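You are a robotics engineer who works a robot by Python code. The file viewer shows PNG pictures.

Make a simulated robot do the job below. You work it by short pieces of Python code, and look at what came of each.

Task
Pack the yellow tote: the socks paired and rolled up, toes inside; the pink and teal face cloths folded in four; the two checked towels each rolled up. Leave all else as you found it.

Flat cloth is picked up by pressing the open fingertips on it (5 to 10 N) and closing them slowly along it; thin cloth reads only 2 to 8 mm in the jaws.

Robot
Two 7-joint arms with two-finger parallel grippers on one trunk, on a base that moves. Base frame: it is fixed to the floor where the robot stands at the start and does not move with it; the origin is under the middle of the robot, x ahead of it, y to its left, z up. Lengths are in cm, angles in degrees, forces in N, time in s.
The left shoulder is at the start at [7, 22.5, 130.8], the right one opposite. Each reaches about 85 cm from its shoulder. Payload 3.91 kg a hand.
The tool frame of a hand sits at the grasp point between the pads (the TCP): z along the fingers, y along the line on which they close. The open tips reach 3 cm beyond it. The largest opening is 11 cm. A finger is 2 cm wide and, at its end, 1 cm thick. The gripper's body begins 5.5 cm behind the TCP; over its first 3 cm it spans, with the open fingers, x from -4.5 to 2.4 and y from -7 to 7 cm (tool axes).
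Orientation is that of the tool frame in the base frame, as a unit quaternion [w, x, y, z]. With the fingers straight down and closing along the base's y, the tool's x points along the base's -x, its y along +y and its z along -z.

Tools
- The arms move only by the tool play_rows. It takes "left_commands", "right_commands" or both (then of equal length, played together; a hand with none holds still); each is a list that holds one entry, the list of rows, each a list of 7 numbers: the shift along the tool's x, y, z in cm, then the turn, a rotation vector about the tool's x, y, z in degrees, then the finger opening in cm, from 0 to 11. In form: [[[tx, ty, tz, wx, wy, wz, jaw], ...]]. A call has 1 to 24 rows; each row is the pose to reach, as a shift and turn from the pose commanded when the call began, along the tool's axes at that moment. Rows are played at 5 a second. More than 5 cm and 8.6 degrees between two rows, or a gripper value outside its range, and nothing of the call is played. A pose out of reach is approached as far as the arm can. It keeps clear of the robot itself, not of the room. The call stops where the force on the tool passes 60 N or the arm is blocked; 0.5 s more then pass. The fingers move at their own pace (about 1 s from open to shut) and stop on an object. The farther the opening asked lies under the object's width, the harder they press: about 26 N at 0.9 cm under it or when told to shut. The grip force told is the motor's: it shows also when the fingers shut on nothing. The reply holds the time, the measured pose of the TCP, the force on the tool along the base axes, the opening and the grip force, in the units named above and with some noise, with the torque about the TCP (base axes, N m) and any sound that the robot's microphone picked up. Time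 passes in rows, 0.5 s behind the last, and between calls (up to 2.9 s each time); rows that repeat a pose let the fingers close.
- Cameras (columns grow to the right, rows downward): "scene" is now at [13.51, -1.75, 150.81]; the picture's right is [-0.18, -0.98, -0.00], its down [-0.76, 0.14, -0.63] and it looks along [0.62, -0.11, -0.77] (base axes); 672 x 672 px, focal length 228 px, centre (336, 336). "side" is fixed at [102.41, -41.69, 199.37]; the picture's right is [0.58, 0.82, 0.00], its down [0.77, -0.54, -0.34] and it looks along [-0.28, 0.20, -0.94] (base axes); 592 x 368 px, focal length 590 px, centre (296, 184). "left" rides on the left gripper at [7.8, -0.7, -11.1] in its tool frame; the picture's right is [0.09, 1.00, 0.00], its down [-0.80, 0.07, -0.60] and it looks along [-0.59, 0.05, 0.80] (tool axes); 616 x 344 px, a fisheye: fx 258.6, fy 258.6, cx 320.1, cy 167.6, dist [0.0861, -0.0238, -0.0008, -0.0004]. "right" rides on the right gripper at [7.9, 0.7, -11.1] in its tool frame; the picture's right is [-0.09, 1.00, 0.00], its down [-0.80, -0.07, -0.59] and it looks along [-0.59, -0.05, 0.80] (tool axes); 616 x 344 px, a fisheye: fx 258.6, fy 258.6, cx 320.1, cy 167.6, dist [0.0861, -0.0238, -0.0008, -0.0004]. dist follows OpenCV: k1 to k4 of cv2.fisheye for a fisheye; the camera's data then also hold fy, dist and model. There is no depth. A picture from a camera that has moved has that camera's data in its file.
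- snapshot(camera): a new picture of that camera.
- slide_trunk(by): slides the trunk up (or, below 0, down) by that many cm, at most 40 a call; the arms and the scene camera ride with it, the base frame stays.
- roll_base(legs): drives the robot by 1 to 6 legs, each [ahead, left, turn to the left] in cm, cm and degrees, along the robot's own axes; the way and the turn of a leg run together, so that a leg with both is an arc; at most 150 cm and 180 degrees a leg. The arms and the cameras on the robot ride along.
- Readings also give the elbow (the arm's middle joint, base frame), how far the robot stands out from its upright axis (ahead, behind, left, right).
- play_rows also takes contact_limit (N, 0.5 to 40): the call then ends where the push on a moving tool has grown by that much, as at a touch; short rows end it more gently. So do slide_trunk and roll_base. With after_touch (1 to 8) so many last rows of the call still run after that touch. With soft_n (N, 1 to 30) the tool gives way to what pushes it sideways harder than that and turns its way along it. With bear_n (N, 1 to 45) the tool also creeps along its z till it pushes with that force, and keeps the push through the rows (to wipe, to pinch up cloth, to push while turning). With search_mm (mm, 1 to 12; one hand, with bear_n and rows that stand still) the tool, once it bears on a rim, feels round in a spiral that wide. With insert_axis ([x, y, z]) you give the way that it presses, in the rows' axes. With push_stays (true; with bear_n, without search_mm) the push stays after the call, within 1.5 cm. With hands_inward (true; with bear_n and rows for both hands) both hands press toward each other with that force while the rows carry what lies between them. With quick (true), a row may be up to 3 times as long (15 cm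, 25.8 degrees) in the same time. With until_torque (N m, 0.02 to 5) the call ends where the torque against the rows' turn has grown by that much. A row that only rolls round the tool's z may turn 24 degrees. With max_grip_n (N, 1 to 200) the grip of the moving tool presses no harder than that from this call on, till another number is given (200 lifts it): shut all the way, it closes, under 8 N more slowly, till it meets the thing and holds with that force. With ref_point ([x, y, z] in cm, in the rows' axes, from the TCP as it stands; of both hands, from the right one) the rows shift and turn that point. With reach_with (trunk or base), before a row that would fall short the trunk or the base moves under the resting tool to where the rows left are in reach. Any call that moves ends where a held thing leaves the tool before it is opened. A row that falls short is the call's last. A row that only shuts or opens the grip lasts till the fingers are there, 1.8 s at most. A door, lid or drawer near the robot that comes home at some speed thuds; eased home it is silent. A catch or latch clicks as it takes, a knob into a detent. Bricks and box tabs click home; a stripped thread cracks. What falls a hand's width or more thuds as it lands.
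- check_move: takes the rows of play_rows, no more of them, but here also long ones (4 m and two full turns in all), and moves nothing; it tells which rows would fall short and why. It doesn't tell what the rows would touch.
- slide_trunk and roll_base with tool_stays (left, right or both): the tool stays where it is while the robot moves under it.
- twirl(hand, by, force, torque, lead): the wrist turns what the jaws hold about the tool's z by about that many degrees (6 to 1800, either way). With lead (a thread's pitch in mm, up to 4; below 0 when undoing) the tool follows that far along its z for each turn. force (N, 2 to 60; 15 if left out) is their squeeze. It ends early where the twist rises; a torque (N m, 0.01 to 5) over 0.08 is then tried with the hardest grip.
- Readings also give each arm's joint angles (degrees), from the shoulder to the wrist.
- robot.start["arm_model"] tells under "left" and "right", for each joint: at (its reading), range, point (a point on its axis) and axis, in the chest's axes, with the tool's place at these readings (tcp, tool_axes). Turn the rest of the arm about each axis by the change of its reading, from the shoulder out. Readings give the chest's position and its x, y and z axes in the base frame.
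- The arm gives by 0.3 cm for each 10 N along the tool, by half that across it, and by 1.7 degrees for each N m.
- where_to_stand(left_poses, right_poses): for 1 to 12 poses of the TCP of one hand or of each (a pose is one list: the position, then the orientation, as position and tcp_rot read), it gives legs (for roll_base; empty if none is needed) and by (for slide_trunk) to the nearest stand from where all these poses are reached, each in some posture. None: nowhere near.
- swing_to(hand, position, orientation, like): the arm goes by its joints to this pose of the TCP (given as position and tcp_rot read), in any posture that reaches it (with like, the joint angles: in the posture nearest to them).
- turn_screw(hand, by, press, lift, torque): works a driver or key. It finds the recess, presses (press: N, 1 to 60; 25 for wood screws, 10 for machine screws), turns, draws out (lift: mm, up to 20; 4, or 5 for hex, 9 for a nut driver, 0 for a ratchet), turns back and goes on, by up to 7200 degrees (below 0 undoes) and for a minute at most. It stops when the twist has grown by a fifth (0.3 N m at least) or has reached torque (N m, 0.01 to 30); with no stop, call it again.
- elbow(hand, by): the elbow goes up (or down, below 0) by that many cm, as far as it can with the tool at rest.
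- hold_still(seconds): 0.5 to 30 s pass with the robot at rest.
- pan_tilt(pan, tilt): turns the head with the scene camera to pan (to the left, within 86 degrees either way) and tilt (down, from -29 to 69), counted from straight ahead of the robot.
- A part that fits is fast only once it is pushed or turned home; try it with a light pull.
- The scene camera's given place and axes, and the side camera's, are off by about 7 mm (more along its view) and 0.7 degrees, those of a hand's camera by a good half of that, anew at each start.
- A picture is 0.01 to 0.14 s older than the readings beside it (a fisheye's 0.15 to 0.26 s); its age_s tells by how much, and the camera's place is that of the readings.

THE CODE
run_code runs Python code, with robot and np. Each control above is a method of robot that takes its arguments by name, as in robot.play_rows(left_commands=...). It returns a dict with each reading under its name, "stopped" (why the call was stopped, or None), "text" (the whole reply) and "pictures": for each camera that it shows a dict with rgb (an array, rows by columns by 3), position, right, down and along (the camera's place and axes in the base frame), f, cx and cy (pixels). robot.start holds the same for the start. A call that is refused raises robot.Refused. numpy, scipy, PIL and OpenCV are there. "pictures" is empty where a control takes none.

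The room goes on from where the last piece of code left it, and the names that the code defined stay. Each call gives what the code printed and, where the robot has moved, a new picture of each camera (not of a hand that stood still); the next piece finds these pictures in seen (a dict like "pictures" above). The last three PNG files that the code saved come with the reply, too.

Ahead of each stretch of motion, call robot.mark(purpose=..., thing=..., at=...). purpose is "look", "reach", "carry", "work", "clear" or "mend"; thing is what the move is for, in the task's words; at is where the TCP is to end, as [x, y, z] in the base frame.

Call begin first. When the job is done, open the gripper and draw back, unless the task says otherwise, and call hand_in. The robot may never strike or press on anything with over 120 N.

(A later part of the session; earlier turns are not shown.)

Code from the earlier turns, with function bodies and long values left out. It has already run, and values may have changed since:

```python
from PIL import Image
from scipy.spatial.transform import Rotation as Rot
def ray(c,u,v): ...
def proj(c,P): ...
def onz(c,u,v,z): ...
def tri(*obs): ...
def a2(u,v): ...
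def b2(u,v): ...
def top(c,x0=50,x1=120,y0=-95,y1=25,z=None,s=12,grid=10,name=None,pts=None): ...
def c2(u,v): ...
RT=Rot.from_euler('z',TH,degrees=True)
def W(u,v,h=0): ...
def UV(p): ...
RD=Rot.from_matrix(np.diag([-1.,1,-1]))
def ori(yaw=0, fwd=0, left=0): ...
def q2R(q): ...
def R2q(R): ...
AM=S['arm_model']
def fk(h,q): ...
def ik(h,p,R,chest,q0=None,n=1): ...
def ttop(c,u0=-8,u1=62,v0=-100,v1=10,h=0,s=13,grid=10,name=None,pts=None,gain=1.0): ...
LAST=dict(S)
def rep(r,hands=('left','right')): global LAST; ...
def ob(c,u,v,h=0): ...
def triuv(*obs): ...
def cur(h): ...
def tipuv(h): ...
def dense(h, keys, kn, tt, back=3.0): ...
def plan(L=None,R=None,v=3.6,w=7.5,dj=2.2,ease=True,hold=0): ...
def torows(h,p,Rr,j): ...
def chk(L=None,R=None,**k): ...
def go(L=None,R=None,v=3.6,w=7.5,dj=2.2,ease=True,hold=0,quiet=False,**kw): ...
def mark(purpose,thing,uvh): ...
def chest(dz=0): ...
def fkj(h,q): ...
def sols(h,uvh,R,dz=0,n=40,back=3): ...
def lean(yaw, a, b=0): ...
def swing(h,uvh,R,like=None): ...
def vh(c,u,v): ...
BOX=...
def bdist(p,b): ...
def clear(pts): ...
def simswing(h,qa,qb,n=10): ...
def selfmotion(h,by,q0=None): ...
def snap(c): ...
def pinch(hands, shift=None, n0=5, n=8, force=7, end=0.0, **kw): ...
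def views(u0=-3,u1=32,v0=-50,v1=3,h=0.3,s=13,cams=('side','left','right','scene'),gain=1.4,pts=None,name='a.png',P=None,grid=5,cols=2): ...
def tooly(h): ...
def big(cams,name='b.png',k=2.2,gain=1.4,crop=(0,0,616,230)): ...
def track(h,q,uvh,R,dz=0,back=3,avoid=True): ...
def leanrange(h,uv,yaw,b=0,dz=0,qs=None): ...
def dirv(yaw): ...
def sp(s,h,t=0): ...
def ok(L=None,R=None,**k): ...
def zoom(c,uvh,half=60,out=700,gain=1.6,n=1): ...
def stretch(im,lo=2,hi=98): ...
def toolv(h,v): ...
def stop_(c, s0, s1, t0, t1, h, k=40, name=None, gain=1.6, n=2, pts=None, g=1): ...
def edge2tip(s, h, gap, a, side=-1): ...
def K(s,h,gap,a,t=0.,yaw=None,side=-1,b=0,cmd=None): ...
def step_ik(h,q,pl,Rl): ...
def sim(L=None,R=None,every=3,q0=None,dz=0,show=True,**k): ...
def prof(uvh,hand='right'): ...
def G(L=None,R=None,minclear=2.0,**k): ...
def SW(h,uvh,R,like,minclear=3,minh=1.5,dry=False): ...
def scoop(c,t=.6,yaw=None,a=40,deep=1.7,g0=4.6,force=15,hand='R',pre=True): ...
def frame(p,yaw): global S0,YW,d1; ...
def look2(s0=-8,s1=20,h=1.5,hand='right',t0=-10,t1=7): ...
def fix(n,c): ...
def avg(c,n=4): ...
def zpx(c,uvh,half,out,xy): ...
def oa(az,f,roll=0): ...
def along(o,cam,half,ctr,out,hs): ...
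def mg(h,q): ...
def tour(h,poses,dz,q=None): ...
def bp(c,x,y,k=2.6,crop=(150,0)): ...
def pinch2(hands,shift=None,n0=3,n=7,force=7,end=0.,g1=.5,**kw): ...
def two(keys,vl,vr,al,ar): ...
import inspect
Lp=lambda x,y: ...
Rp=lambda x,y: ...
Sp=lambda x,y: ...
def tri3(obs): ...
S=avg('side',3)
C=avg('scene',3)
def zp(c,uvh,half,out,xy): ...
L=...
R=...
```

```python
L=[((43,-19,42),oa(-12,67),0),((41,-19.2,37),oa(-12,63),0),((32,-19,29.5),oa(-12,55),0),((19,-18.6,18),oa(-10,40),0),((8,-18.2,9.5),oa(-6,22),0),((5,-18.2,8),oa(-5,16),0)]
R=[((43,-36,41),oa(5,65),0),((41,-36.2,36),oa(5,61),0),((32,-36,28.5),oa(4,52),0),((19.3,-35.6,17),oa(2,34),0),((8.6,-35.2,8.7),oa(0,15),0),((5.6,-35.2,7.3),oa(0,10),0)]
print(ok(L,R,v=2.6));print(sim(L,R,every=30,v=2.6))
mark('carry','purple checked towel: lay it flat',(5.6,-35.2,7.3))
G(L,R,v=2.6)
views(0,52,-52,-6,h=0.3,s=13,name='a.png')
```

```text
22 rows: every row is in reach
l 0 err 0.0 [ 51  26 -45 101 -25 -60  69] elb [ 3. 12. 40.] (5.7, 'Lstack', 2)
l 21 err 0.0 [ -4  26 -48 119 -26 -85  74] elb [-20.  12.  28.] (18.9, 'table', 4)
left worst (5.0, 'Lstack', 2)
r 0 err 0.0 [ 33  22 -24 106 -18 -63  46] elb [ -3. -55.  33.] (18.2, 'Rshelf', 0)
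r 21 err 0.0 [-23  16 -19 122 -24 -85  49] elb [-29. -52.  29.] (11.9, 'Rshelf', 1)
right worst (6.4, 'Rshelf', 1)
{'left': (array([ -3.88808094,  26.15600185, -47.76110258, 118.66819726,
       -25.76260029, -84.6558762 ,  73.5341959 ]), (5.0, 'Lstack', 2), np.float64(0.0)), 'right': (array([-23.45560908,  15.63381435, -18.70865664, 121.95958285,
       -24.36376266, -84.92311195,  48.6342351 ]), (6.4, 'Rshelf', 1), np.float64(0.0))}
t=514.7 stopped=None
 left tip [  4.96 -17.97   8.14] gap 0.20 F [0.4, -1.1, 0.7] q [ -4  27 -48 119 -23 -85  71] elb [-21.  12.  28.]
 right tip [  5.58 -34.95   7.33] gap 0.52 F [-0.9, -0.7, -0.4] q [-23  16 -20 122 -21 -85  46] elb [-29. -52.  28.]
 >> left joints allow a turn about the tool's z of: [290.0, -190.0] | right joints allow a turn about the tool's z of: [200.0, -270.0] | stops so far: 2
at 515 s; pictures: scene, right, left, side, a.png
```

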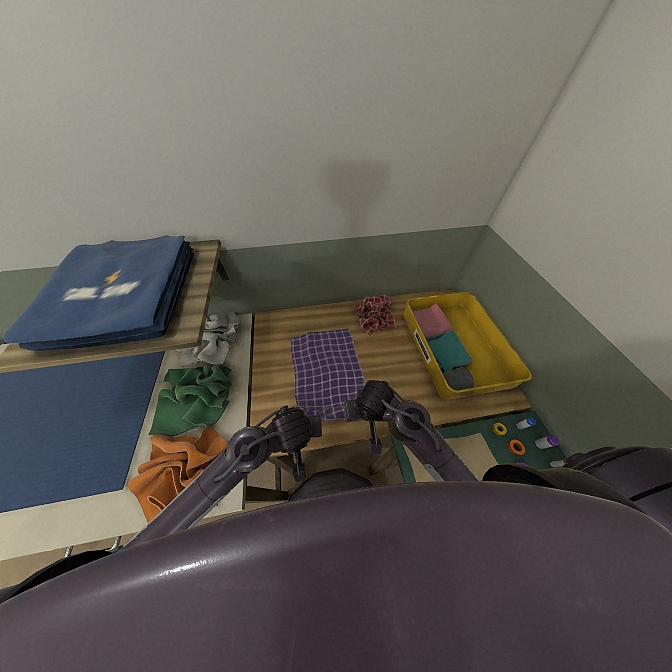

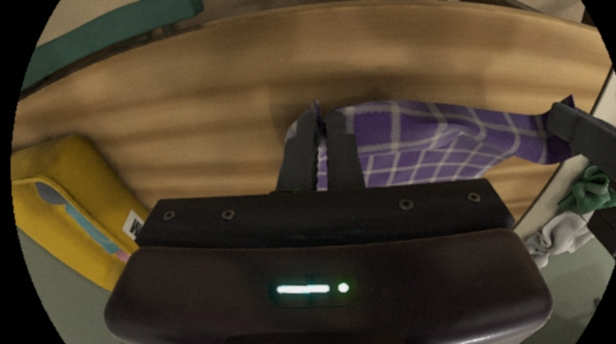

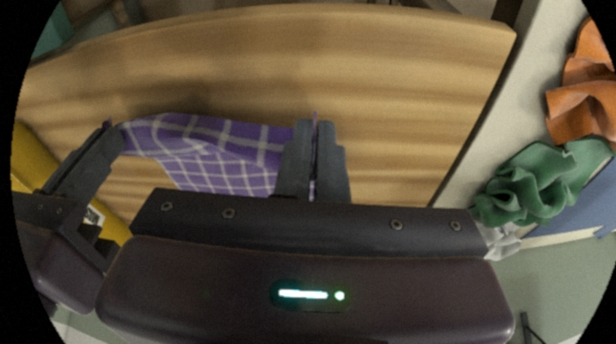

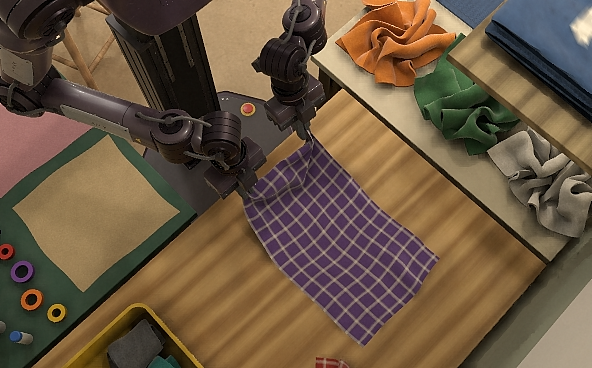

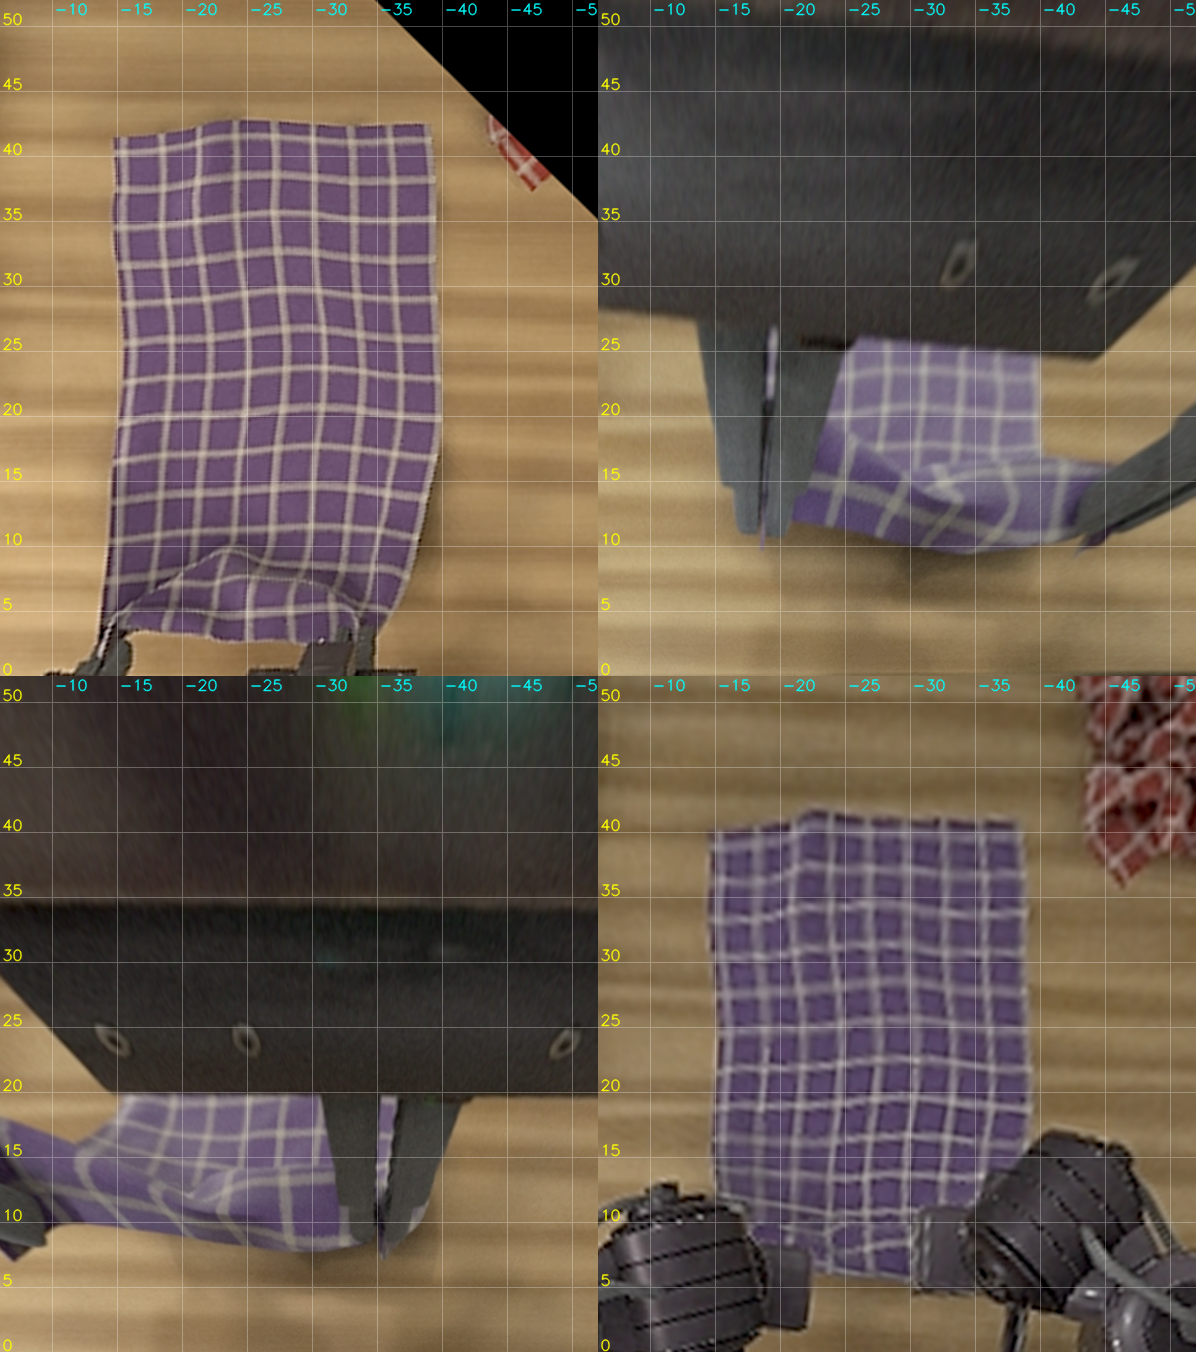

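```python
print(BOX)
print(LAST['text'][-1500:])
def best(h,uvh,R,dz=0,n=30):
    o=[(a,q,clear(p)) for a,q,p in sols(h,uvh,R,dz=dz,n=n)]
    o=[x for x in o if x[2][0]>2]
    return (round(o[0][0]),o[0][1].round().astype(int).tolist(),o[0][2]) if o else None
for h,v,az in (('left',-20.5,-90),('left',-20.5,90),('right',-33.5,90),('right',-33.5,-90)):
    for u,hh,a in ((-1,0,45),(5,1,40),(6,3,-20),(6,3,-30),(12,3,-20)):
        print(h,az,u,a,best(h,(u,v,hh),ori(az,a),n=16))
```

```text
{'Lshelf': ((19.5, 1.7, 29.1), (60, 55, 32.6)), 'Lstack': ((19, 6, 32.6), (58, 50, 40.6)), 'Lbracket': ((45, 3, 21.6), (60, 9, 29.6)), 'Rshelf': ((-75, -95, 33.6), (-24, -69.5, 36.800000000000004)), 'Rboard': ((-72, -90, 35.6), (-27.5, -72, 65.6)), 'Rwall': ((-100, -120, -80), (80, -92.8, 200)), 'Fwall': ((59.5, -120, -82.4), (80, 100, 197.6)), 'tote': ((6.5, -92.3, 0), (48, -63.2, 7.6)), 'table': ((-12, -94, -3), (60, 100, 0))}
time_s: 514.7
left_position: [60.24, -10.52, 91.02]
left_tcp_rot: [0.14, -0.035, 0.99, 0.008]
left_force: [0.4, -1.1, 0.7]
left_torque: [0.23, 0.03, 0.01]
left_finger_gap: 0.2
left_grip_force: 25.6
left_joint angles: [-4.2, 27.0, -48.1, 119.4, -23.1, -84.7, 71.3]
left_elbow: [31.0, 15.4, 108.5]
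right_position: [63.9, -27.2, 90.29]
right_tcp_rot: [0.084, -0.078, 0.993, 0.008]
right_force: [-0.9, -0.7, -0.4]
right_torque: [0.35, -0.09, 0.0]
right_finger_gap: 0.52
right_grip_force: 3.4
right_joint angles: [-23.2, 15.7, -20.0, 122.0, -21.0, -85.4, 46.5]
right_elbow: [32.7, -50.0, 108.4]
left joints allow a turn about the tool's z of: [290.0, -190.0]
right joints allow a turn about the tool's z of: [200.0, -270.0]
trunk travel left (down, up): [-85.4, 8.6]
robot x, y, heading: [30.31, -20.33, 9.2]
stands out: [35.0, 26.0, 42.0, 37.0]
chest position: [30.68, -19.97, 135.87]
chest axes: [[0.9865, 0.1636, -0.0017], [-0.1636, 0.9865, 0.0001], [0.0017, 0.0002, 1.0]]
head pan, tilt: [-10.1, 54.9]
stops so far: 2
left -90 -1 45 (27, [-31, 10, -58, 96, 57, -17, -85], (6.7, 'table', 4))
left -90 5 40 (27, [-20, 11, -59, 98, 57, -34, -85], (8.6, 'table', 4))
left -90 6 -20 (0, [91, -7, -147, 85, -32, 25, 94], (13.5, 'table', 4))
left -90 6 -30 (0, [60, 5, -97, 58, -84, 3, 54], (8.2, 'Lshelf', 2))
left -90 12 -20 (1, [22, -9, -45, 59, 76, -114, -125], (13.5, 'table', 4))
left 90 -1 45 (26, [-30, 11, -59, 95, 58, -18, 96], (6.7, 'table', 4))
left 90 5 40 (30, [-23, 9, -55, 98, 54, -32, 92], (8.6, 'table', 4))
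left 90 6 -20 (8, [-2, -9, -25, 87, 1, -107, 116], (13.5, 'table', 4))
left 90 6 -30 (2, [4, -13, -20, 77, 2, -113, 112], (12.3, 'table', 4))
left 90 12 -20 (9, [9, -13, -18, 74, -6, -106, 118], (13.5, 'table', 4))
right 90 -1 45 (25, [-25, 32, -65, 104, 59, -25, -69], (4.7, 'Rshelf', 1))
right 90 5 40 (36, [-23, 29, -54, 108, 47, -36, -73], (6.1, 'Rshelf', 1))
right 90 6 -20 (0, [52, 28, -85, 83, -84, -15, 54], (13.5, 'table', 4))
right 90 6 -30 (0, [59, 21, -96, 70, -84, 2, 49], (12.3, 'table', 4))
right 90 12 -20 (1, [13, 3, -34, 76, 58, -114, -117], (13.5, 'table', 4))
right -90 -1 45 (32, [-34, 26, -53, 105, 52, -20, 105], (6.7, 'table', 4))
right -90 5 40 (36, [-25, 27, -51, 108, 46, -35, 105], (6.8, 'Rshelf', 1))
right -90 6 -20 (6, [-5, 0, -20, 94, 16, -109, 94], (13.5, 'table', 4))
right -90 6 -30 None
right -90 12 -20 (6, [6, -3, -18, 83, 17, -109, 91], (13.5, 'table', 4))
at 515 s; pictures: none, as the robot has not moved
```

```python
L=[((2.2,-17.6,4.2),oa(-4,16),0),((-.3,-17.2,1.8),oa(-3,16),0)]
R=[((3.6,-35.2,3.5),oa(-3,8),0),((2.0,-35.2,1.1),oa(-6,6),0)]
mark('carry','purple checked towel: lay it flat',(2,-35.2,1.1))
print(ok(L,R,v=2));print(sim(L,R,every=30,v=2,show=False))
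G(L,R,v=2)
views(-8,22,-46,-8,h=0.3,s=17,name='a.png')
```

```text
6 rows: every row is in reach
{'left': (array([  8.52748087,  37.17468964, -73.87960704, 114.02306012,
       -10.57453967, -75.28881712,  84.35693515]), (12.7, 'table', 4), np.float64(0.0)), 'right': (array([-23.92142142,  20.40808365, -25.08660136, 113.8310435 ,
       -15.80488108, -78.2682123 ,  53.39695193]), (9.6, 'Rshelf', 1), np.float64(0.0))}
t=516.4 stopped=None
 left tip [ -0.35 -17.32   1.86] gap 0.20 F [2.0, -4.7, 1.5] q [ 10  38 -75 115 -14 -75  88] elb [-15.  17.  31.]
 right tip [  1.96 -35.06   1.03] gap 0.55 F [-0.6, 2.6, -0.2] q [-24  21 -26 114 -15 -78  54] elb [-30. -55.  29.]
 >> left joints allow a turn about the tool's z of: [360.0, -200.0] | right joints allow a turn about the tool's z of: [180.0, -350.0] | stops so far: 2
at 516 s; pictures: scene, right, left, side, a.png
```

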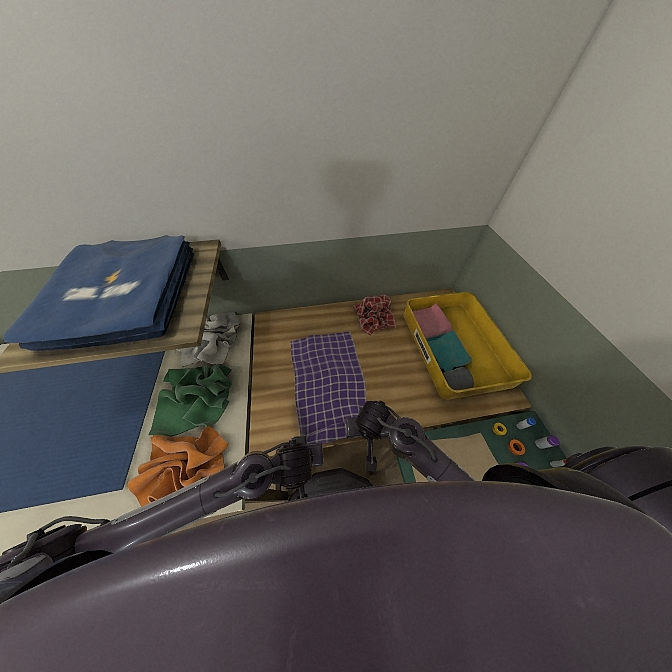

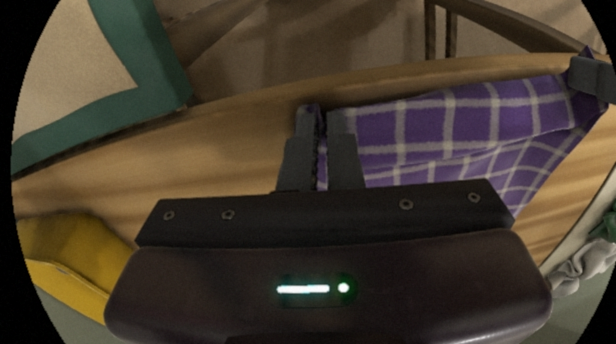

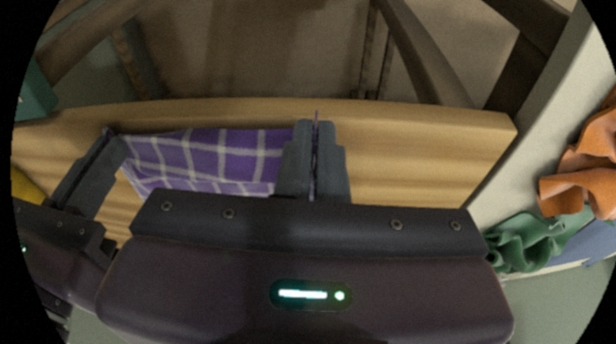

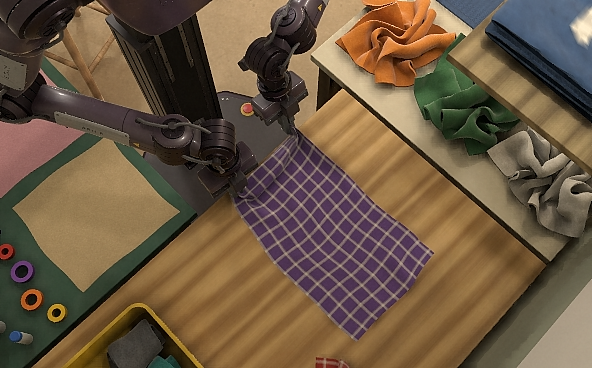

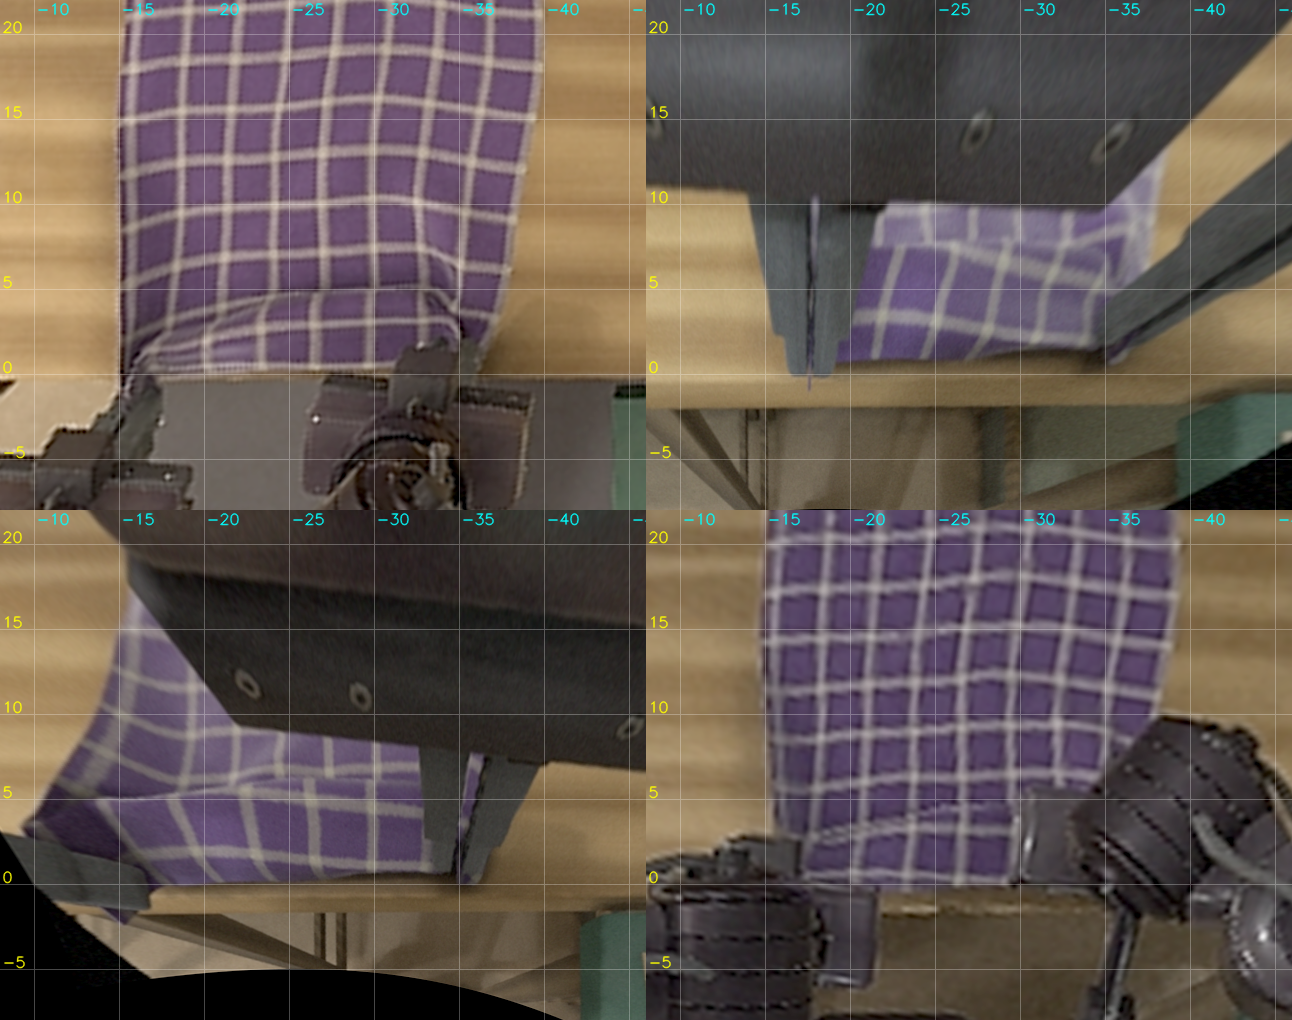

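```python
def trk(h,q,seq,az,v,dz):
    out=[]
    for u,hh,a in seq:
        for k in range(3): q,e,P=track(h,q,(u,v,hh),ori(az,a),dz=dz)
        out.append('%d/%d e%.1f %s c%.0f'%(u,a,e,q.round().astype(int).tolist(),clear(P)[0]))
    return out
seq=[(2,4,15),(1,1,45),(3,4,20),(5,4,0),(7,3,-15),(8,3,-22),(8,3,-28),(13,3,-22),(18,3,-15)]
for dz in (0,8):
  for h,v,az in (('left',-20,-90),('right',-33,90)):
    q=np.array(LAST[h+'_joint angles'],float)
    for t in np.linspace(0,1,6): q,e,P=track(h,q,(2,v,5),ori(az*t,15),dz=dz)
    print(h,az,dz);print('\n'.join(trk(h,q,seq,az,v,dz)))
```

```text
left -90 0
2/15 e0.0 [12, 25, -63, 109, -60, -80, 34] c15
1/45 e0.0 [54, 8, -136, 102, -18, -90, 63] c8
3/20 e0.0 [24, 28, -78, 109, -52, -77, 40] c14
5/0 e0.0 [-6, -6, -19, 96, -76, -98, 4] c15
7/-15 e0.0 [0, -19, -4, 82, -64, -109, -19] c13
8/-22 e0.0 [5, -21, -1, 75, -54, -113, -28] c13
8/-28 e0.0 [8, -21, 0, 71, -43, -115, -37] c13
13/-22 e0.0 [14, -17, -4, 66, -41, -108, -37] c12
18/-15 e0.0 [20, -14, -8, 61, -40, -100, -36] c11
right 90 0
2/15 e0.0 [3, 42, -56, 119, -42, -72, 16] c3
1/45 e0.9 [62, 10, -147, 109, -30, -89, 87] c8
3/20 e0.0 [70, 29, -127, 118, -49, -56, 79] c14
5/0 e0.0 [73, 31, -118, 108, -58, -24, 74] c16
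7/-15 e0.0 [72, 25, -115, 90, -64, -3, 65] c14
8/-22 e0.0 [72, 21, -114, 80, -68, 8, 60] c13
8/-28 e0.0 [71, 17, -115, 72, -71, 16, 56] c13
13/-22 e0.0 [73, 15, -116, 67, -69, 14, 54] c13
18/-15 e0.0 [74, 13, -116, 62, -66, 12, 52] c14
left -90 8
2/15 e0.0 [35, 25, -96, 95, -41, -63, 43] c15
1/45 e0.0 [47, 2, -146, 84, 4, -82, 52] c8
3/20 e0.0 [38, 25, -103, 96, -30, -65, 39] c14
5/0 e0.0 [31, 18, -75, 81, -67, -52, 44] c13
7/-15 e0.0 [37, 8, -71, 57, -78, -37, 38] c10
8/-22 e0.0 [42, 1, -71, 40, -80, -30, 32] c10
8/-28 e0.0 [47, -9, -71, 17, -81, -24, 22] c11
13/-22 e0.0 [50, -13, -59, 7, -73, -36, 9] c11
18/-15 e0.0 [50, -12, -49, 9, -63, -46, -1] c10
right 90 8
2/15 e0.0 [17, 42, -80, 105, -19, -62, 10] c8
1/45 e0.0 [29, 23, -135, 83, 69, -61, -18] c8
3/20 e0.0 [21, 43, -89, 105, -4, -62, 3] c9
5/0 e0.0 [12, 28, -50, 90, -65, -60, 22] c10
7/-15 e0.0 [24, 16, -46, 65, -84, -52, 26] c14
8/-22 e0.1 [37, 14, -62, 52, -84, -34, 29] c13
8/-28 e0.1 [45, 9, -75, 39, -84, -19, 27] c13
13/-22 e0.0 [49, 7, -78, 34, -79, -18, 24] c13
18/-15 e0.0 [52, 5, -79, 29, -73, -18, 20] c14
at 516 s; pictures: none, as the robot has not moved
```

```python
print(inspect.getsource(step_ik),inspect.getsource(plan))
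from scipy.spatial.transform import Slerp
def simc(h,q,keys,dz=0,show=True,v=2.2,w=7.5):
    cp,cR=chest(dz);q=np.array(q,float);rg=np.array(AM[h]['range']);tot=0;me=0;mm=99;mc=(99,);mx=0
    for (p0,R0),(p1,R1) in zip(keys[:-1],keys[1:]):
        p0=np.array(p0,float);p1=np.array(p1,float)
        n=int(max(1,np.ceil(max(np.linalg.norm(p1-p0)/v,np.degrees((R1*R0.inv()).magnitude())/w))))
        sl=Slerp([0,1],Rot.concatenate([R0,R1]))
        for i in range(1,n+1):
            Rr=sl(i/n);p=W(*(p0+(p1-p0)*i/n))-Rr.apply([0,0,3])
            q1,e,pts=step_ik(h,q,cR.T@(p-cp),cR.T@Rr.as_matrix());tot+=np.abs(q1-q).max();mx=max(mx,np.abs(q1-q).max());q=q1;me=max(me,e)
            mm=min(mm,np.minimum(q-rg[:,0],rg[:,1]-q).min());P=UV((cR@pts.T).T+cp);mc=min(mc,clear(P))
        if show: print('  ',p1,q.round().astype(int),'e%.1f'%e,P[3].round())
    return q,dict(err=round(me,1),margin=round(mm),maxstep=round(mx),travel=round(tot),clear=mc)
cyc=[(4,1.5,42),(-1,3,35),(4,6,10),(10,2.5,-15),(10,6,-10),(3,5,25)]
for dz in (0,4,8):
  for h,v,azs in (('left',-20,(-90,90)),('right',-33,(90,-90))):
    for az in azs:
        q=np.array(LAST[h+'_joint angles'],float)
        for k in range(4): q,e,P=track(h,q,(2,v,4),ori(0,16),dz=dz,avoid=False)
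        q,i0=simc(h,q,[((2,v,4),ori(0,16)),((2,v,6),ori(az,25))],dz,False)
        keys=[((2,v,6),ori(az,25))]+[((u,v,hh),ori(az,a)) for u,hh,a in cyc*3]
        q,i=simc(h,q,keys,dz,False);print(dz,h,az,i0['err'],i,q.round().astype(int))
```

```text
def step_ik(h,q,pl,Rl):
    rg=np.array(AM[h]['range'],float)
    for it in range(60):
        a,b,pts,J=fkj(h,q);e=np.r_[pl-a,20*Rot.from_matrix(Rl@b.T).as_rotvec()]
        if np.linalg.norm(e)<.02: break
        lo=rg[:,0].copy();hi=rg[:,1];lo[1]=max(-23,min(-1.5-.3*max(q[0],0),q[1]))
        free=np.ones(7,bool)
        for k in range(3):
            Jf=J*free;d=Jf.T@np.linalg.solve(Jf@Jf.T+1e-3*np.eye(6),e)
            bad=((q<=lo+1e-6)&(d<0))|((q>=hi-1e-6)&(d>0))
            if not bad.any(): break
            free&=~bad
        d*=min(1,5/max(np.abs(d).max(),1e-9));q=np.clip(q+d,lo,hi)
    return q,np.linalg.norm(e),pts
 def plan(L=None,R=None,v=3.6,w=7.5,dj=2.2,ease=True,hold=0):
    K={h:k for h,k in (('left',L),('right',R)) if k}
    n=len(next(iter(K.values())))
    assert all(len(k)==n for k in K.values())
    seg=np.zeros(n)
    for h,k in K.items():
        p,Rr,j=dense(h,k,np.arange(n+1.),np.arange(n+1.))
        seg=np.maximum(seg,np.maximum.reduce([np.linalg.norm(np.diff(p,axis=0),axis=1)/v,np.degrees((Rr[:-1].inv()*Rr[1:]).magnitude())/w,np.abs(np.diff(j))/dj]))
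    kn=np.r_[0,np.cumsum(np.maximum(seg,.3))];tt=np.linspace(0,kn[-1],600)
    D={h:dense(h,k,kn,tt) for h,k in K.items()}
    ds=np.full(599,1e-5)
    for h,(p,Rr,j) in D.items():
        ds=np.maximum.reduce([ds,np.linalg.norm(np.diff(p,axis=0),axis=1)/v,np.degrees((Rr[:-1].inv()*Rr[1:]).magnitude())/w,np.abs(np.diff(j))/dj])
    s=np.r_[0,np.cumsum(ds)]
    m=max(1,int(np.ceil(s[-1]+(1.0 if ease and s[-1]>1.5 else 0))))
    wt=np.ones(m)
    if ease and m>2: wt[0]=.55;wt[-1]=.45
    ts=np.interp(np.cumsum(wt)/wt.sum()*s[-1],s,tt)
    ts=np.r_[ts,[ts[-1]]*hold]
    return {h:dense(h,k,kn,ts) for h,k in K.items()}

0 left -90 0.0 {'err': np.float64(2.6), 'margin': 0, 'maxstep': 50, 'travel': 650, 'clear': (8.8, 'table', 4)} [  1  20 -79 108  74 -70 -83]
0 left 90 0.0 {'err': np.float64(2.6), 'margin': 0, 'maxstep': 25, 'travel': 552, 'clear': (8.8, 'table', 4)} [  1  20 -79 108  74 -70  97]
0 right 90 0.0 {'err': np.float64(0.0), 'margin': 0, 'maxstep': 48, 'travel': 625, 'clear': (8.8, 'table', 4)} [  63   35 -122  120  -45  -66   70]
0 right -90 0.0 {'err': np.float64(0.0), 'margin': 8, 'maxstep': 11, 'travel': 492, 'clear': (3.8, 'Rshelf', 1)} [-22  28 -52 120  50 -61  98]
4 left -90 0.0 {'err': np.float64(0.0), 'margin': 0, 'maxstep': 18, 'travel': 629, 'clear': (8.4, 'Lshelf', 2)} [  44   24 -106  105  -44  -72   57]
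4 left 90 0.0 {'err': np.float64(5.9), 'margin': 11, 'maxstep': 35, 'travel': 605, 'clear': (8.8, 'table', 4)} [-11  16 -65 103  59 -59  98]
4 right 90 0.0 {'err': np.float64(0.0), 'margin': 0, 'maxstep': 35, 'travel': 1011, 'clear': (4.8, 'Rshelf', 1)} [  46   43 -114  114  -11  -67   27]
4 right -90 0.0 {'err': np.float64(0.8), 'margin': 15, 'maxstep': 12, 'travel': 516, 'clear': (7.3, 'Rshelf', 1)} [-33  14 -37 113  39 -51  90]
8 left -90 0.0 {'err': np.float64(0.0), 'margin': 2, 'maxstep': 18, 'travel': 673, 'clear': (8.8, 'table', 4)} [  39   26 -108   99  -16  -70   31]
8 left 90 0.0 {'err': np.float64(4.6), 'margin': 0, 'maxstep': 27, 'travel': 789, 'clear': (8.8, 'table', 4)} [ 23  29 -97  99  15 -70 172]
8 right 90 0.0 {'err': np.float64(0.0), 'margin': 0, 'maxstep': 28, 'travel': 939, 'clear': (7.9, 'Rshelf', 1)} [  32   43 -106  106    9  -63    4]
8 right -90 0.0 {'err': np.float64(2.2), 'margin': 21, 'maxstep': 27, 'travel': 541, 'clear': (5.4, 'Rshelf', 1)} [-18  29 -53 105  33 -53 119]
at 516 s; pictures: none, as the robot has not moved
```

```python
Q0={'left':[[-20,11,-59,98,57,-34,-85],[-30,0,-35,98,45,-20,-95],[-5,20,-80,98,68,-55,-75]],'right':[[-23,29,-54,108,47,-36,-73],[-35,15,-30,108,35,-20,-85],[-40,5,-12,108,20,-15,-95]]}
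for dz in (2,5,8):
  for h,v,az in (('left',-20,-90),('right',-33,90)):
    for q0 in Q0[h]:
        q=np.array(q0,float)
        for k in range(3): q,e,P=track(h,q,(3,v,5),ori(az,25),dz=dz,avoid=False)
        keys=[((3,v,5),ori(az,25))]+[((u,v,hh),ori(az,a)) for u,hh,a in cyc*3]
        q1,i=simc(h,q,keys,dz,False);print(dz,h,q.round().astype(int),{k:(float(x) if k!='clear' else x) for k,x in i.items()},q1.round().astype(int))
```

```text
2 left [-19   9 -57 106  63 -54 -98] {'err': 1.5, 'margin': 0.0, 'maxstep': 39.0, 'travel': 504.0, 'clear': (8.8, 'table', 4)} [-12  14 -65 106  65 -60 -90]
2 left [ -33   -6  -42  107   56  -43 -114] {'err': 1.5, 'margin': 0.0, 'maxstep': 39.0, 'travel': 514.0, 'clear': (8.8, 'table', 4)} [-12  14 -65 106  65 -60 -90]
2 left [ -3  20 -75 106  65 -66 -78] {'err': 1.5, 'margin': 11.0, 'maxstep': 19.0, 'travel': 479.0, 'clear': (8.8, 'table', 4)} [ -4  20 -74 106  65 -65 -79]
2 right [-23  28 -50 116  44 -58 -77] {'err': 0.0, 'margin': 12.0, 'maxstep': 11.0, 'travel': 492.0, 'clear': (5.2, 'Rshelf', 1)} [-24  26 -48 116  44 -58 -79]
2 right [-36  10 -35 117  42 -51 -99] {'err': 0.0, 'margin': 5.0, 'maxstep': 18.0, 'travel': 585.0, 'clear': (8.8, 'table', 4)} [ -41    0  -28  117   39  -47 -109]
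2 right [ -42   -5  -25  117   38  -45 -113] {'err': 0.0, 'margin': 5.0, 'maxstep': 18.0, 'travel': 624.0, 'clear': (8.8, 'table', 4)} [ -41    0  -28  117   39  -47 -109]
5 left [-20   9 -55 101  55 -52 -90] {'err': 2.7, 'margin': 18.0, 'maxstep': 50.0, 'travel': 614.0, 'clear': (8.8, 'table', 4)} [ -7  19 -69 101  55 -61 -73]
5 left [ -32   -6  -39  102   50  -41 -108] {'err': 2.7, 'margin': 17.0, 'maxstep': 50.0, 'travel': 629.0, 'clear': (8.8, 'table', 4)} [ -7  19 -69 101  55 -61 -73]
5 left [ -5  20 -72 101  54 -62 -70] {'err': 2.7, 'margin': 18.0, 'maxstep': 36.0, 'travel': 586.0, 'clear': (8.8, 'table', 4)} [ -7  19 -69 101  55 -61 -73]
5 right [-23  27 -49 111  38 -55 -71] {'err': 1.6, 'margin': 17.0, 'maxstep': 13.0, 'travel': 517.0, 'clear': (5.9, 'Rshelf', 1)} [-35  10 -33 111  36 -48 -93]
5 right [-35   9 -33 111  36 -48 -93] {'err': 0.5, 'margin': 17.0, 'maxstep': 12.0, 'travel': 527.0, 'clear': (8.8, 'table', 4)} [-35  10 -33 111  36 -48 -93]
5 right [ -41   -5  -23  111   32  -43 -108] {'err': 0.5, 'margin': 16.0, 'maxstep': 21.0, 'travel': 544.0, 'clear': (8.8, 'table', 4)} [-35  10 -33 111  36 -48 -93]
8 left [-20   9 -53  96  48 -49 -84] {'err': 4.5, 'margin': 9.0, 'maxstep': 47.0, 'travel': 815.0, 'clear': (8.8, 'table', 4)} [  31   28 -103   99    0  -71   12]
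8 left [ -31   -6  -37   96   44  -39 -102] {'err': 4.5, 'margin': 9.0, 'maxstep': 47.0, 'travel': 828.0, 'clear': (8.8, 'table', 4)} [  31   28 -103   99    0  -71   12]
8 left [ -6  19 -69  96  47 -58 -64] {'err': 4.5, 'margin': 9.0, 'maxstep': 40.0, 'travel': 792.0, 'clear': (8.8, 'table', 4)} [  31   28 -103   99    0  -71   12]
8 right [-22  26 -48 105  33 -51 -67] {'err': 2.1, 'margin': 21.0, 'maxstep': 18.0, 'travel': 529.0, 'clear': (5.3, 'Rshelf', 1)} [-18  30 -53 105  33 -53 -60]
8 right [-34   9 -31 105  32 -44 -89] {'err': 2.2, 'margin': 21.0, 'maxstep': 27.0, 'travel': 553.0, 'clear': (5.4, 'Rshelf', 1)} [-18  29 -53 105  33 -53 -61]
8 right [ -39   -5  -21  106   28  -40 -103] {'err': 2.1, 'margin': 19.0, 'maxstep': 27.0, 'travel': 564.0, 'clear': (5.4, 'Rshelf', 1)} [-18  29 -53 105  33 -53 -61]
at 516 s; pictures: none, as the robot has not moved
```

```python
def rr(h,a,b,yaw=0):
    # closing axis along the rolling direction; a: lean forward; b: constant inward side lean
    sg=-1 if h=='left' else 1
    return RT*Rot.from_euler('z',yaw,degrees=True)*Rot.from_euler('y',-a,degrees=True)*Rot.from_euler('x',sg*b,degrees=True)*Rot.from_euler('z',90*sg,degrees=True)*RD
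print((RT.inv()*rr('left',40,20)).as_matrix().T.round(2),(RT.inv()*rr('right',40,20)).as_matrix().T.round(2))
cyc=[(4,1.5,42),(-1,3,35),(4,6,10),(10,2.5,-18),(10,6,-12),(3,5,25)]
for dz in (0,4,8):
  for h,v in (('left',-20),('right',-33)):
   for b in (10,20,30):
    for q0 in Q0[h][:1]:
        q=np.array(q0,float)
        for k in range(3): q,e,P=track(h,q,(3,v,5),rr(h,25,b),dz=dz,avoid=False)
        keys=[((3,v,5),rr(h,25,b))]+[((u,v,hh),rr(h,a,b)) for u,hh,a in cyc*3]
        q1,i=simc(h,q,keys,dz,False);print(dz,h,b,q.round().astype(int),[(float(x) if k!='clear' else x) for k,x in i.items()],q1.round().astype(int))
```

```text
[[ 0.22  0.94 -0.26]
 [ 0.77  0.    0.64]
 [ 0.6  -0.34 -0.72]] [[ 0.22 -0.94 -0.26]
 [-0.77  0.   -0.64]
 [ 0.6   0.34 -0.72]]
0 left 10 [-25  17 -49 116  37 -57 -80] [1.1, 0.0, 58.0, 755.0, (8.6, 'table', 4)] [ -37    1  -36  116   36  -50 -101]
0 left 20 [-30  22 -35 119   1 -51 -55] [1.2, 0.0, 43.0, 880.0, (3.1, 'Lshelf', 2)] [ 13  47 -79 119   2 -51 -10]
0 left 30 [-28  29 -29 117 -20 -39 -36] [0.0, 0.0, 20.0, 691.0, (-0.2, 'Lshelf', 3)] [-15  42 -45 117 -13 -37 -23]
0 right 10 [-30  36 -36 124   8 -54 -50] [0.3, 1.0, 102.0, 1068.0, (0.9, 'Rshelf', 1)] [-41  16 -23 124   8 -53 -73]
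0 right 20 [-28  45 -31 123 -13 -41 -28] [0.0, 0.0, 24.0, 778.0, (-4.5, 'Rshelf', 1)] [ -6  59 -58 123  -4 -40 -13]
0 right 30 [-26  52 -31 120 -19 -25 -19] [0.0, 0.0, 16.0, 634.0, (-4.2, 'Rshelf', 1)] [-26  52 -31 120 -19 -25 -19]
4 left 10 [-25  17 -46 109  29 -52 -73] [2.0, 0.0, 81.0, 990.0, (6.6, 'Lshelf', 3)] [ 17  38 -88 110  13 -61 -14]
4 left 20 [-27  23 -37 111   1 -45 -53] [1.9, 0.0, 23.0, 828.0, (4.9, 'Lshelf', 3)] [-18  32 -48 111   2 -45 -40]
4 left 30 [-25  29 -33 109 -17 -33 -39] [0.0, 0.0, 17.0, 664.0, (-0.1, 'Lshelf', 3)] [-23  31 -36 109 -15 -33 -36]
4 right 10 [-27  35 -38 116   9 -49 -49] [2.1, 0.0, 168.0, 1458.0, (1.9, 'Rshelf', 1)] [-41   9 -19 116   6 -47 -79]
4 right 20 [-26  42 -34 115  -9 -37 -32] [0.0, 0.0, 21.0, 753.0, (-1.8, 'Rshelf', 1)] [-16  50 -47 115  -5 -36 -23]
4 right 30 [-23  48 -34 112 -17 -22 -23] [0.0, 4.0, 15.0, 615.0, (-1.8, 'Rshelf', 1)] [-24  47 -32 112 -18 -22 -25]
8 left 10 [-23  16 -46 102  24 -46 -68] [0.2, 6.0, 35.0, 850.0, (5.8, 'Lshelf', 3)] [ 11  35 -84 102  17 -55 -21]
8 left 20 [-24  22 -38 103   1 -39 -52] [0.0, 4.0, 19.0, 728.0, (3.5, 'Lshelf', 3)] [-17  29 -48 103   3 -40 -42]
8 left 30 [-22  27 -35 101 -14 -28 -40] [0.0, 6.0, 17.0, 637.0, (0.6, 'Lshelf', 3)] [-23  26 -34 101 -15 -28 -42]
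8 right 10 [-24  33 -40 108   9 -44 -48] [0.4, 0.0, 23.0, 813.0, (1.9, 'Rshelf', 1)] [-18  39 -49 108  10 -45 -39]
8 right 20 [-23  39 -37 107  -7 -32 -34] [0.0, 1.0, 18.0, 722.0, (1.9, 'Rshelf', 1)] [-25  38 -35 107  -8 -32 -36]
8 right 30 [-21  44 -37 103 -15 -18 -27] [0.0, 8.0, 17.0, 607.0, (1.0, 'Rshelf', 1)] [-22  43 -36 103 -16 -18 -28]
at 516 s; pictures: none, as the robot has not moved
```

```python
def trial(h,v,dz,b,yaw,cyc,q0,show=False,n=3):
    q=np.array(q0,float)
    for k in range(3): q,e,P=track(h,q,(3,v,5),rr(h,25,b,yaw),dz=dz,avoid=False)
    keys=[((3,v,5),rr(h,25,b,yaw))]+[((u,v,hh),rr(h,a,b,yaw)) for u,hh,a in cyc*n]
    q1,i=simc(h,q,keys,dz,show);print(dz,h,'b',b,'yaw',yaw,q.round().astype(int),[(float(x) if k!='clear' else x) for k,x in i.items()],q1.round().astype(int))
trial('left',-20,3,0,0,cyc,Q0['left'][0],True,1)
trial('right',-33,3,0,0,cyc,Q0['right'][1],True,1)
for dz in (3,6):
  for b in (-8,0):
    for yaw in (0,-12):
        trial('left',-19,dz,b,yaw,cyc,Q0['left'][0])
cyc2=[(3,1.5,45),(-2,3,38),(3,6,15),(9,2.5,-8),(9,6,-4),(2,5,28)]
for dz in (3,6,8):
    trial('left',-19,dz,0,0,cyc2,Q0['left'][0]);trial('right',-33,dz,0,0,cyc2,Q0['right'][1])
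```

```text
[  4.  -20.    1.5] [-21  11 -59  93  54 -28 -80] e0.0 [-30.   4.  31.]
   [ -1. -20.   3.] [-26  13 -61 101  59 -34 -86] e0.0 [-32.   5.  32.]
   [  4. -20.   6.] [  -8    5  -55  101   74  -77 -110] e0.0 [-23.   1.  29.]
   [ 10.  -20.    2.5] [   7   -4  -38   77   42 -102  -95] e2.3 [-15.  -3.  29.]
   [ 10. -20.   6.] [   9   -3  -42   81   54 -104 -102] e0.0 [-14.  -3.  30.]
   [  3. -20.   5.] [-17  11 -59 104  61 -55 -92] e0.0 [-28.   4.  30.]
3 left b 0 yaw 0 [-20   9 -56 104  60 -53 -95] [2.3, 10.0, 40.0, 209.0, (8.8, 'table', 4)] [-17  11 -59 104  61 -55 -92]
   [  4.  -33.    1.5] [-38  12 -34 103  34 -21 -85] e0.0 [-37. -50.  34.]
   [ -1. -33.   3.] [-44  13 -36 111  38 -28 -89] e0.0 [-39. -51.  37.]
   [  4. -33.   6.] [ -22    9  -37  112   53  -75 -106] e0.0 [-29. -49.  31.]
   [ 10.  -33.    2.5] [   5   -1  -27   78   45 -103 -109] e0.0 [-15. -43.  29.]
   [ 10. -33.   6.] [   2    4  -32   90   47 -105 -106] e0.0 [-17. -46.  29.]
   [  3. -33.   5.] [ -37    6  -31  115   39  -48 -100] e0.0 [-37. -47.  34.]
3 right b 0 yaw 0 [-36  10 -34 115  40 -50 -97] [0.0, 10.0, 13.0, 190.0, (8.8, 'table', 4)] [ -37    6  -31  115   39  -48 -100]
3 left b -8 yaw 0 [ -17    2  -58   98   76  -50 -108] [1.5, 0.0, 31.0, 639.0, (8.6, 'table', 4)] [ 16  17 -97  97  84 -80 -76]
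3 left b -8 yaw -12 [ -17   10  -59  103   67  -53 -107] [0.7, 0.0, 28.0, 575.0, (8.6, 'table', 4)] [ -11   15  -67  103   69  -59 -100]
3 left b 0 yaw 0 [-20  11 -55 106  59 -54 -94] [4.6, 11.0, 29.0, 583.0, (8.8, 'table', 4)] [-16  15 -60 106  60 -57 -89]
3 left b 0 yaw -12 [-21  17 -53 110  44 -56 -91] [1.1, 11.0, 12.0, 516.0, (8.8, 'table', 4)] [-22  16 -52 110  44 -55 -93]
6 left b -8 yaw 0 [-17   3 -57  93  69 -49 -99] [1.6, 1.0, 41.0, 671.0, (8.6, 'table', 4)] [ 20  23 -98  97  46 -80 -37]
6 left b -8 yaw -12 [-17  10 -58  98  59 -51 -99] [0.8, 10.0, 53.0, 648.0, (8.6, 'table', 4)] [ 19  28 -96 101  36 -74 -40]
6 left b 0 yaw 0 [-20  11 -53 101  51 -51 -87] [6.6, 18.0, 52.0, 781.0, (7.8, 'Lshelf', 3)] [-11  18 -64 101  51 -57 -74]
6 left b 0 yaw -12 [-20  17 -52 104  37 -53 -85] [2.2, 17.0, 33.0, 618.0, (8.8, 'table', 4)] [-21  16 -50 104  37 -52 -87]
3 left b 0 yaw 0 [-20  11 -55 106  59 -54 -94] [0.5, 0.0, 48.0, 629.0, (8.2, 'table', 4)] [ 18  29 -99 107  55 -72 -45]
3 right b 0 yaw 0 [-36  10 -34 115  40 -50 -97] [0.0, 16.0, 13.0, 538.0, (8.2, 'table', 4)] [ -43    1  -28  116   35  -41 -104]
6 left b 0 yaw 0 [-20  11 -53 101  51 -51 -87] [1.0, 5.0, 60.0, 768.0, (8.2, 'table', 4)] [  29   30 -108  104   27  -73  -10]
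6 right b 0 yaw 0 [-35   9 -32 109  35 -47 -91] [0.0, 22.0, 13.0, 499.0, (8.2, 'table', 4)] [-32  19 -41 109  38 -45 -81]
8 left b 0 yaw 0 [-20  11 -52  97  47 -49 -83] [0.5, 16.0, 41.0, 697.0, (8.2, 'table', 4)] [  22   29 -103   99   34  -68  -21]
8 right b 0 yaw 0 [-34   9 -31 105  32 -44 -89] [0.0, 22.0, 21.0, 491.0, (6.1, 'Rshelf', 1)] [-22  28 -53 105  38 -47 -66]
at 516 s; pictures: none, as the robot has not moved
```

```python
cyc=[(4,1.5,44),(-1,3,36),(4,6,12),(10,2.5,-15),(10,6,-10),(3,5,26)]
for dz in (0,2,4,6):
  for yaw in (-12,-18,-24):
    trial('left',-18.7,dz,0,yaw,cyc,Q0['left'][0],n=2)
for dz in (0,2,4,6):
  for yaw in (0,8):
    trial('right',-35.3,dz,0,yaw,cyc,Q0['right'][1],n=2)
```

```text
0 left b 0 yaw -12 [-20  18 -55 115  52 -59 -98] [0.0, 2.0, 16.0, 386.0, (8.4, 'table', 4)] [ -31    7  -45  115   49  -52 -112]
0 left b 0 yaw -18 [-21  21 -52 117  41 -60 -95] [0.0, 5.0, 14.0, 375.0, (8.4, 'table', 4)] [ -31   10  -43  117   42  -54 -110]
0 left b 0 yaw -24 [-22  23 -49 118  30 -61 -91] [0.0, 7.0, 13.0, 369.0, (8.4, 'table', 4)] [ -31   13  -40  118   32  -56 -107]
2 left b 0 yaw -12 [-21  18 -53 112  46 -57 -93] [0.2, 11.0, 12.0, 355.0, (8.4, 'table', 4)] [-23  17 -52 112  46 -55 -95]
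2 left b 0 yaw -18 [-21  21 -51 113  36 -58 -90] [0.3, 11.0, 12.0, 363.0, (8.4, 'table', 4)] [ -29   13  -44  113   37  -53 -102]
2 left b 0 yaw -24 [-22  23 -48 114  26 -58 -88] [0.0, 12.0, 12.0, 362.0, (8.4, 'table', 4)] [ -29   15  -41  114   28  -54 -100]
4 left b 0 yaw -12 [-21  18 -52 108  41 -55 -88] [1.3, 15.0, 12.0, 359.0, (8.4, 'table', 4)] [-23  17 -51 108  41 -53 -90]
4 left b 0 yaw -18 [-21  21 -50 110  32 -55 -86] [0.9, 15.0, 11.0, 341.0, (8.4, 'table', 4)] [-21  21 -50 110  32 -54 -86]
4 left b 0 yaw -24 [-21  23 -48 111  23 -55 -85] [1.3, 15.0, 12.0, 356.0, (8.4, 'table', 4)] [-26  19 -43 111  24 -53 -92]
6 left b 0 yaw -12 [-21  17 -51 105  37 -53 -85] [1.6, 19.0, 38.0, 393.0, (8.4, 'table', 4)] [-14  24 -60 105  36 -55 -74]
6 left b 0 yaw -18 [-21  20 -50 106  29 -53 -83] [1.3, 19.0, 16.0, 370.0, (8.4, 'table', 4)] [-18  23 -53 106  29 -53 -78]
6 left b 0 yaw -24 [-21  22 -48 107  20 -53 -82] [0.9, 19.0, 17.0, 379.0, (8.4, 'table', 4)] [-23  21 -46 107  21 -51 -85]
0 right b 0 yaw 0 [-38  13 -32 122  40 -54 -97] [0.0, 5.0, 15.0, 390.0, (8.4, 'table', 4)] [ -42    5  -27  122   38  -50 -105]
0 right b 0 yaw 8 [-39  18 -29 123  27 -55 -91] [0.0, 8.0, 14.0, 377.0, (8.4, 'table', 4)] [ -43   10  -24  124   26  -52 -100]
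2 right b 0 yaw 0 [-38  13 -31 119  36 -52 -93] [0.0, 10.0, 13.0, 377.0, (8.4, 'table', 4)] [-41   7 -27 119  34 -48 -99]
2 right b 0 yaw 8 [-38  18 -28 120  24 -53 -89] [0.0, 12.0, 13.0, 371.0, (8.4, 'table', 4)] [-41  12 -25 120  23 -50 -94]
4 right b 0 yaw 0 [-37  13 -30 115  32 -49 -90] [0.0, 15.0, 13.0, 369.0, (8.4, 'table', 4)] [-39   9 -27 115  31 -47 -93]
4 right b 0 yaw 8 [-37  17 -27 116  21 -50 -86] [0.0, 15.0, 13.0, 367.0, (8.4, 'table', 4)] [-39  14 -25 116  21 -48 -90]
6 right b 0 yaw 0 [-36  12 -29 111  29 -47 -87] [0.5, 19.0, 12.0, 363.0, (8.4, 'table', 4)] [-38   9 -27 111  29 -45 -90]
6 right b 0 yaw 8 [-36  17 -27 112  19 -48 -84] [0.0, 19.0, 12.0, 365.0, (8.4, 'table', 4)] [-38  15 -26 112  19 -46 -86]
at 516 s; pictures: none, as the robot has not moved
```

```python
mark('clear','purple checked towel',(0,-35.3,7))
L=[((-.5,-17.3,1.8),oa(-3,16),3.6),((-2.2,-17.5,6),oa(-4,24),4.2)]
R=[((1.8,-35.2,1.1),oa(-6,6),3.6),((.3,-35.3,5.5),oa(-3,18),4.2)]
G(L,R,v=2,dj=1.3,max_grip_n=200,quiet=True)
rep(robot.slide_trunk(by=3))
views(-8,22,-46,-8,h=0.3,s=17,name='a.png')
```

```text
Traceback (most recent call last):
  File "code203", line 4, in <module>
    G(L,R,v=2,dj=1.3,max_grip_n=200,quiet=True)
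    ~^^^^^^^^^^^^^^^^^^^^^^^^^^^^^^^^^^^^^^^^^^
  File "code52", line 8, in G
    if o[h][1][0]<minclear: raise RuntimeError('clearance %s %s'%(h,o[h]))
                            ^^^^^^^^^^^^^^^^^^^^^^^^^^^^^^^^^^^^^^^^^^^^^^
RuntimeError: clearance right (array([ -9.9569658 ,  48.4684509 , -56.97276433, 126.14832065,
         6.93178066, -72.76654158,  65.30366497]), (-2.3, 'Rshelf', 1), np.float64(0.0))
at 516 s; pictures: scene, side
```

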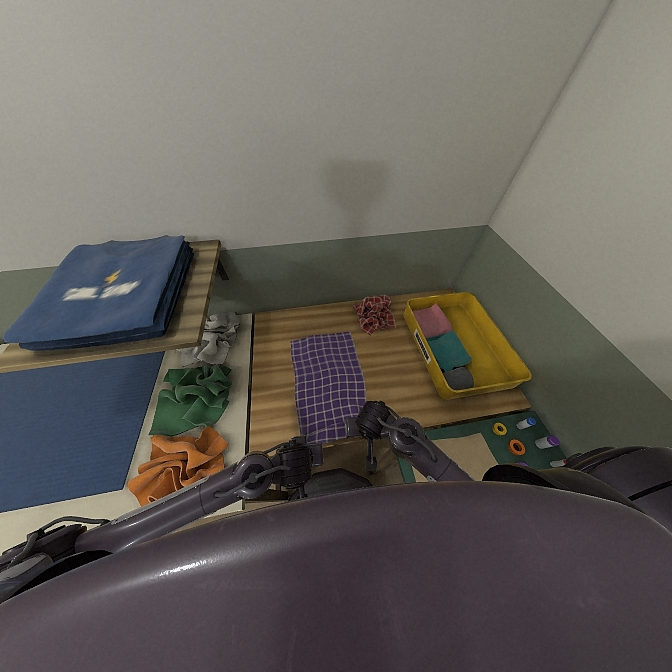

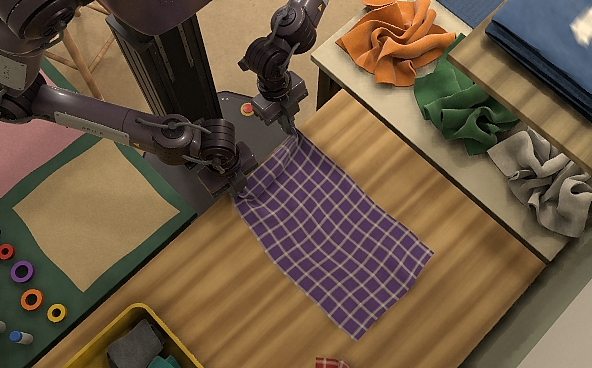

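```python
L=[(None,None,3.8)];R=[(None,None,3.8)]
G(L,R,dj=1.3,max_grip_n=200,quiet=True)
rep(robot.slide_trunk(by=4.5))
views(-8,22,-46,-8,h=0.3,s=17,name='a.png')
```

```text
t=519.5 stopped=None
 left tip [ -0.28 -17.16   6.29] gap 3.83 F [-0.2, -1.5, -0.5] q [ 10  38 -75 114 -13 -75  88] elb [-15.  17.  36.]
 right tip [  2.07 -35.16   5.51] gap 3.83 F [-2.3, 0.2, -2.0] q [-23  22 -27 114 -16 -78  56] elb [-29. -55.  34.]
 >> stops so far: 2
at 520 s; pictures: scene, right, left, side, a.png
```

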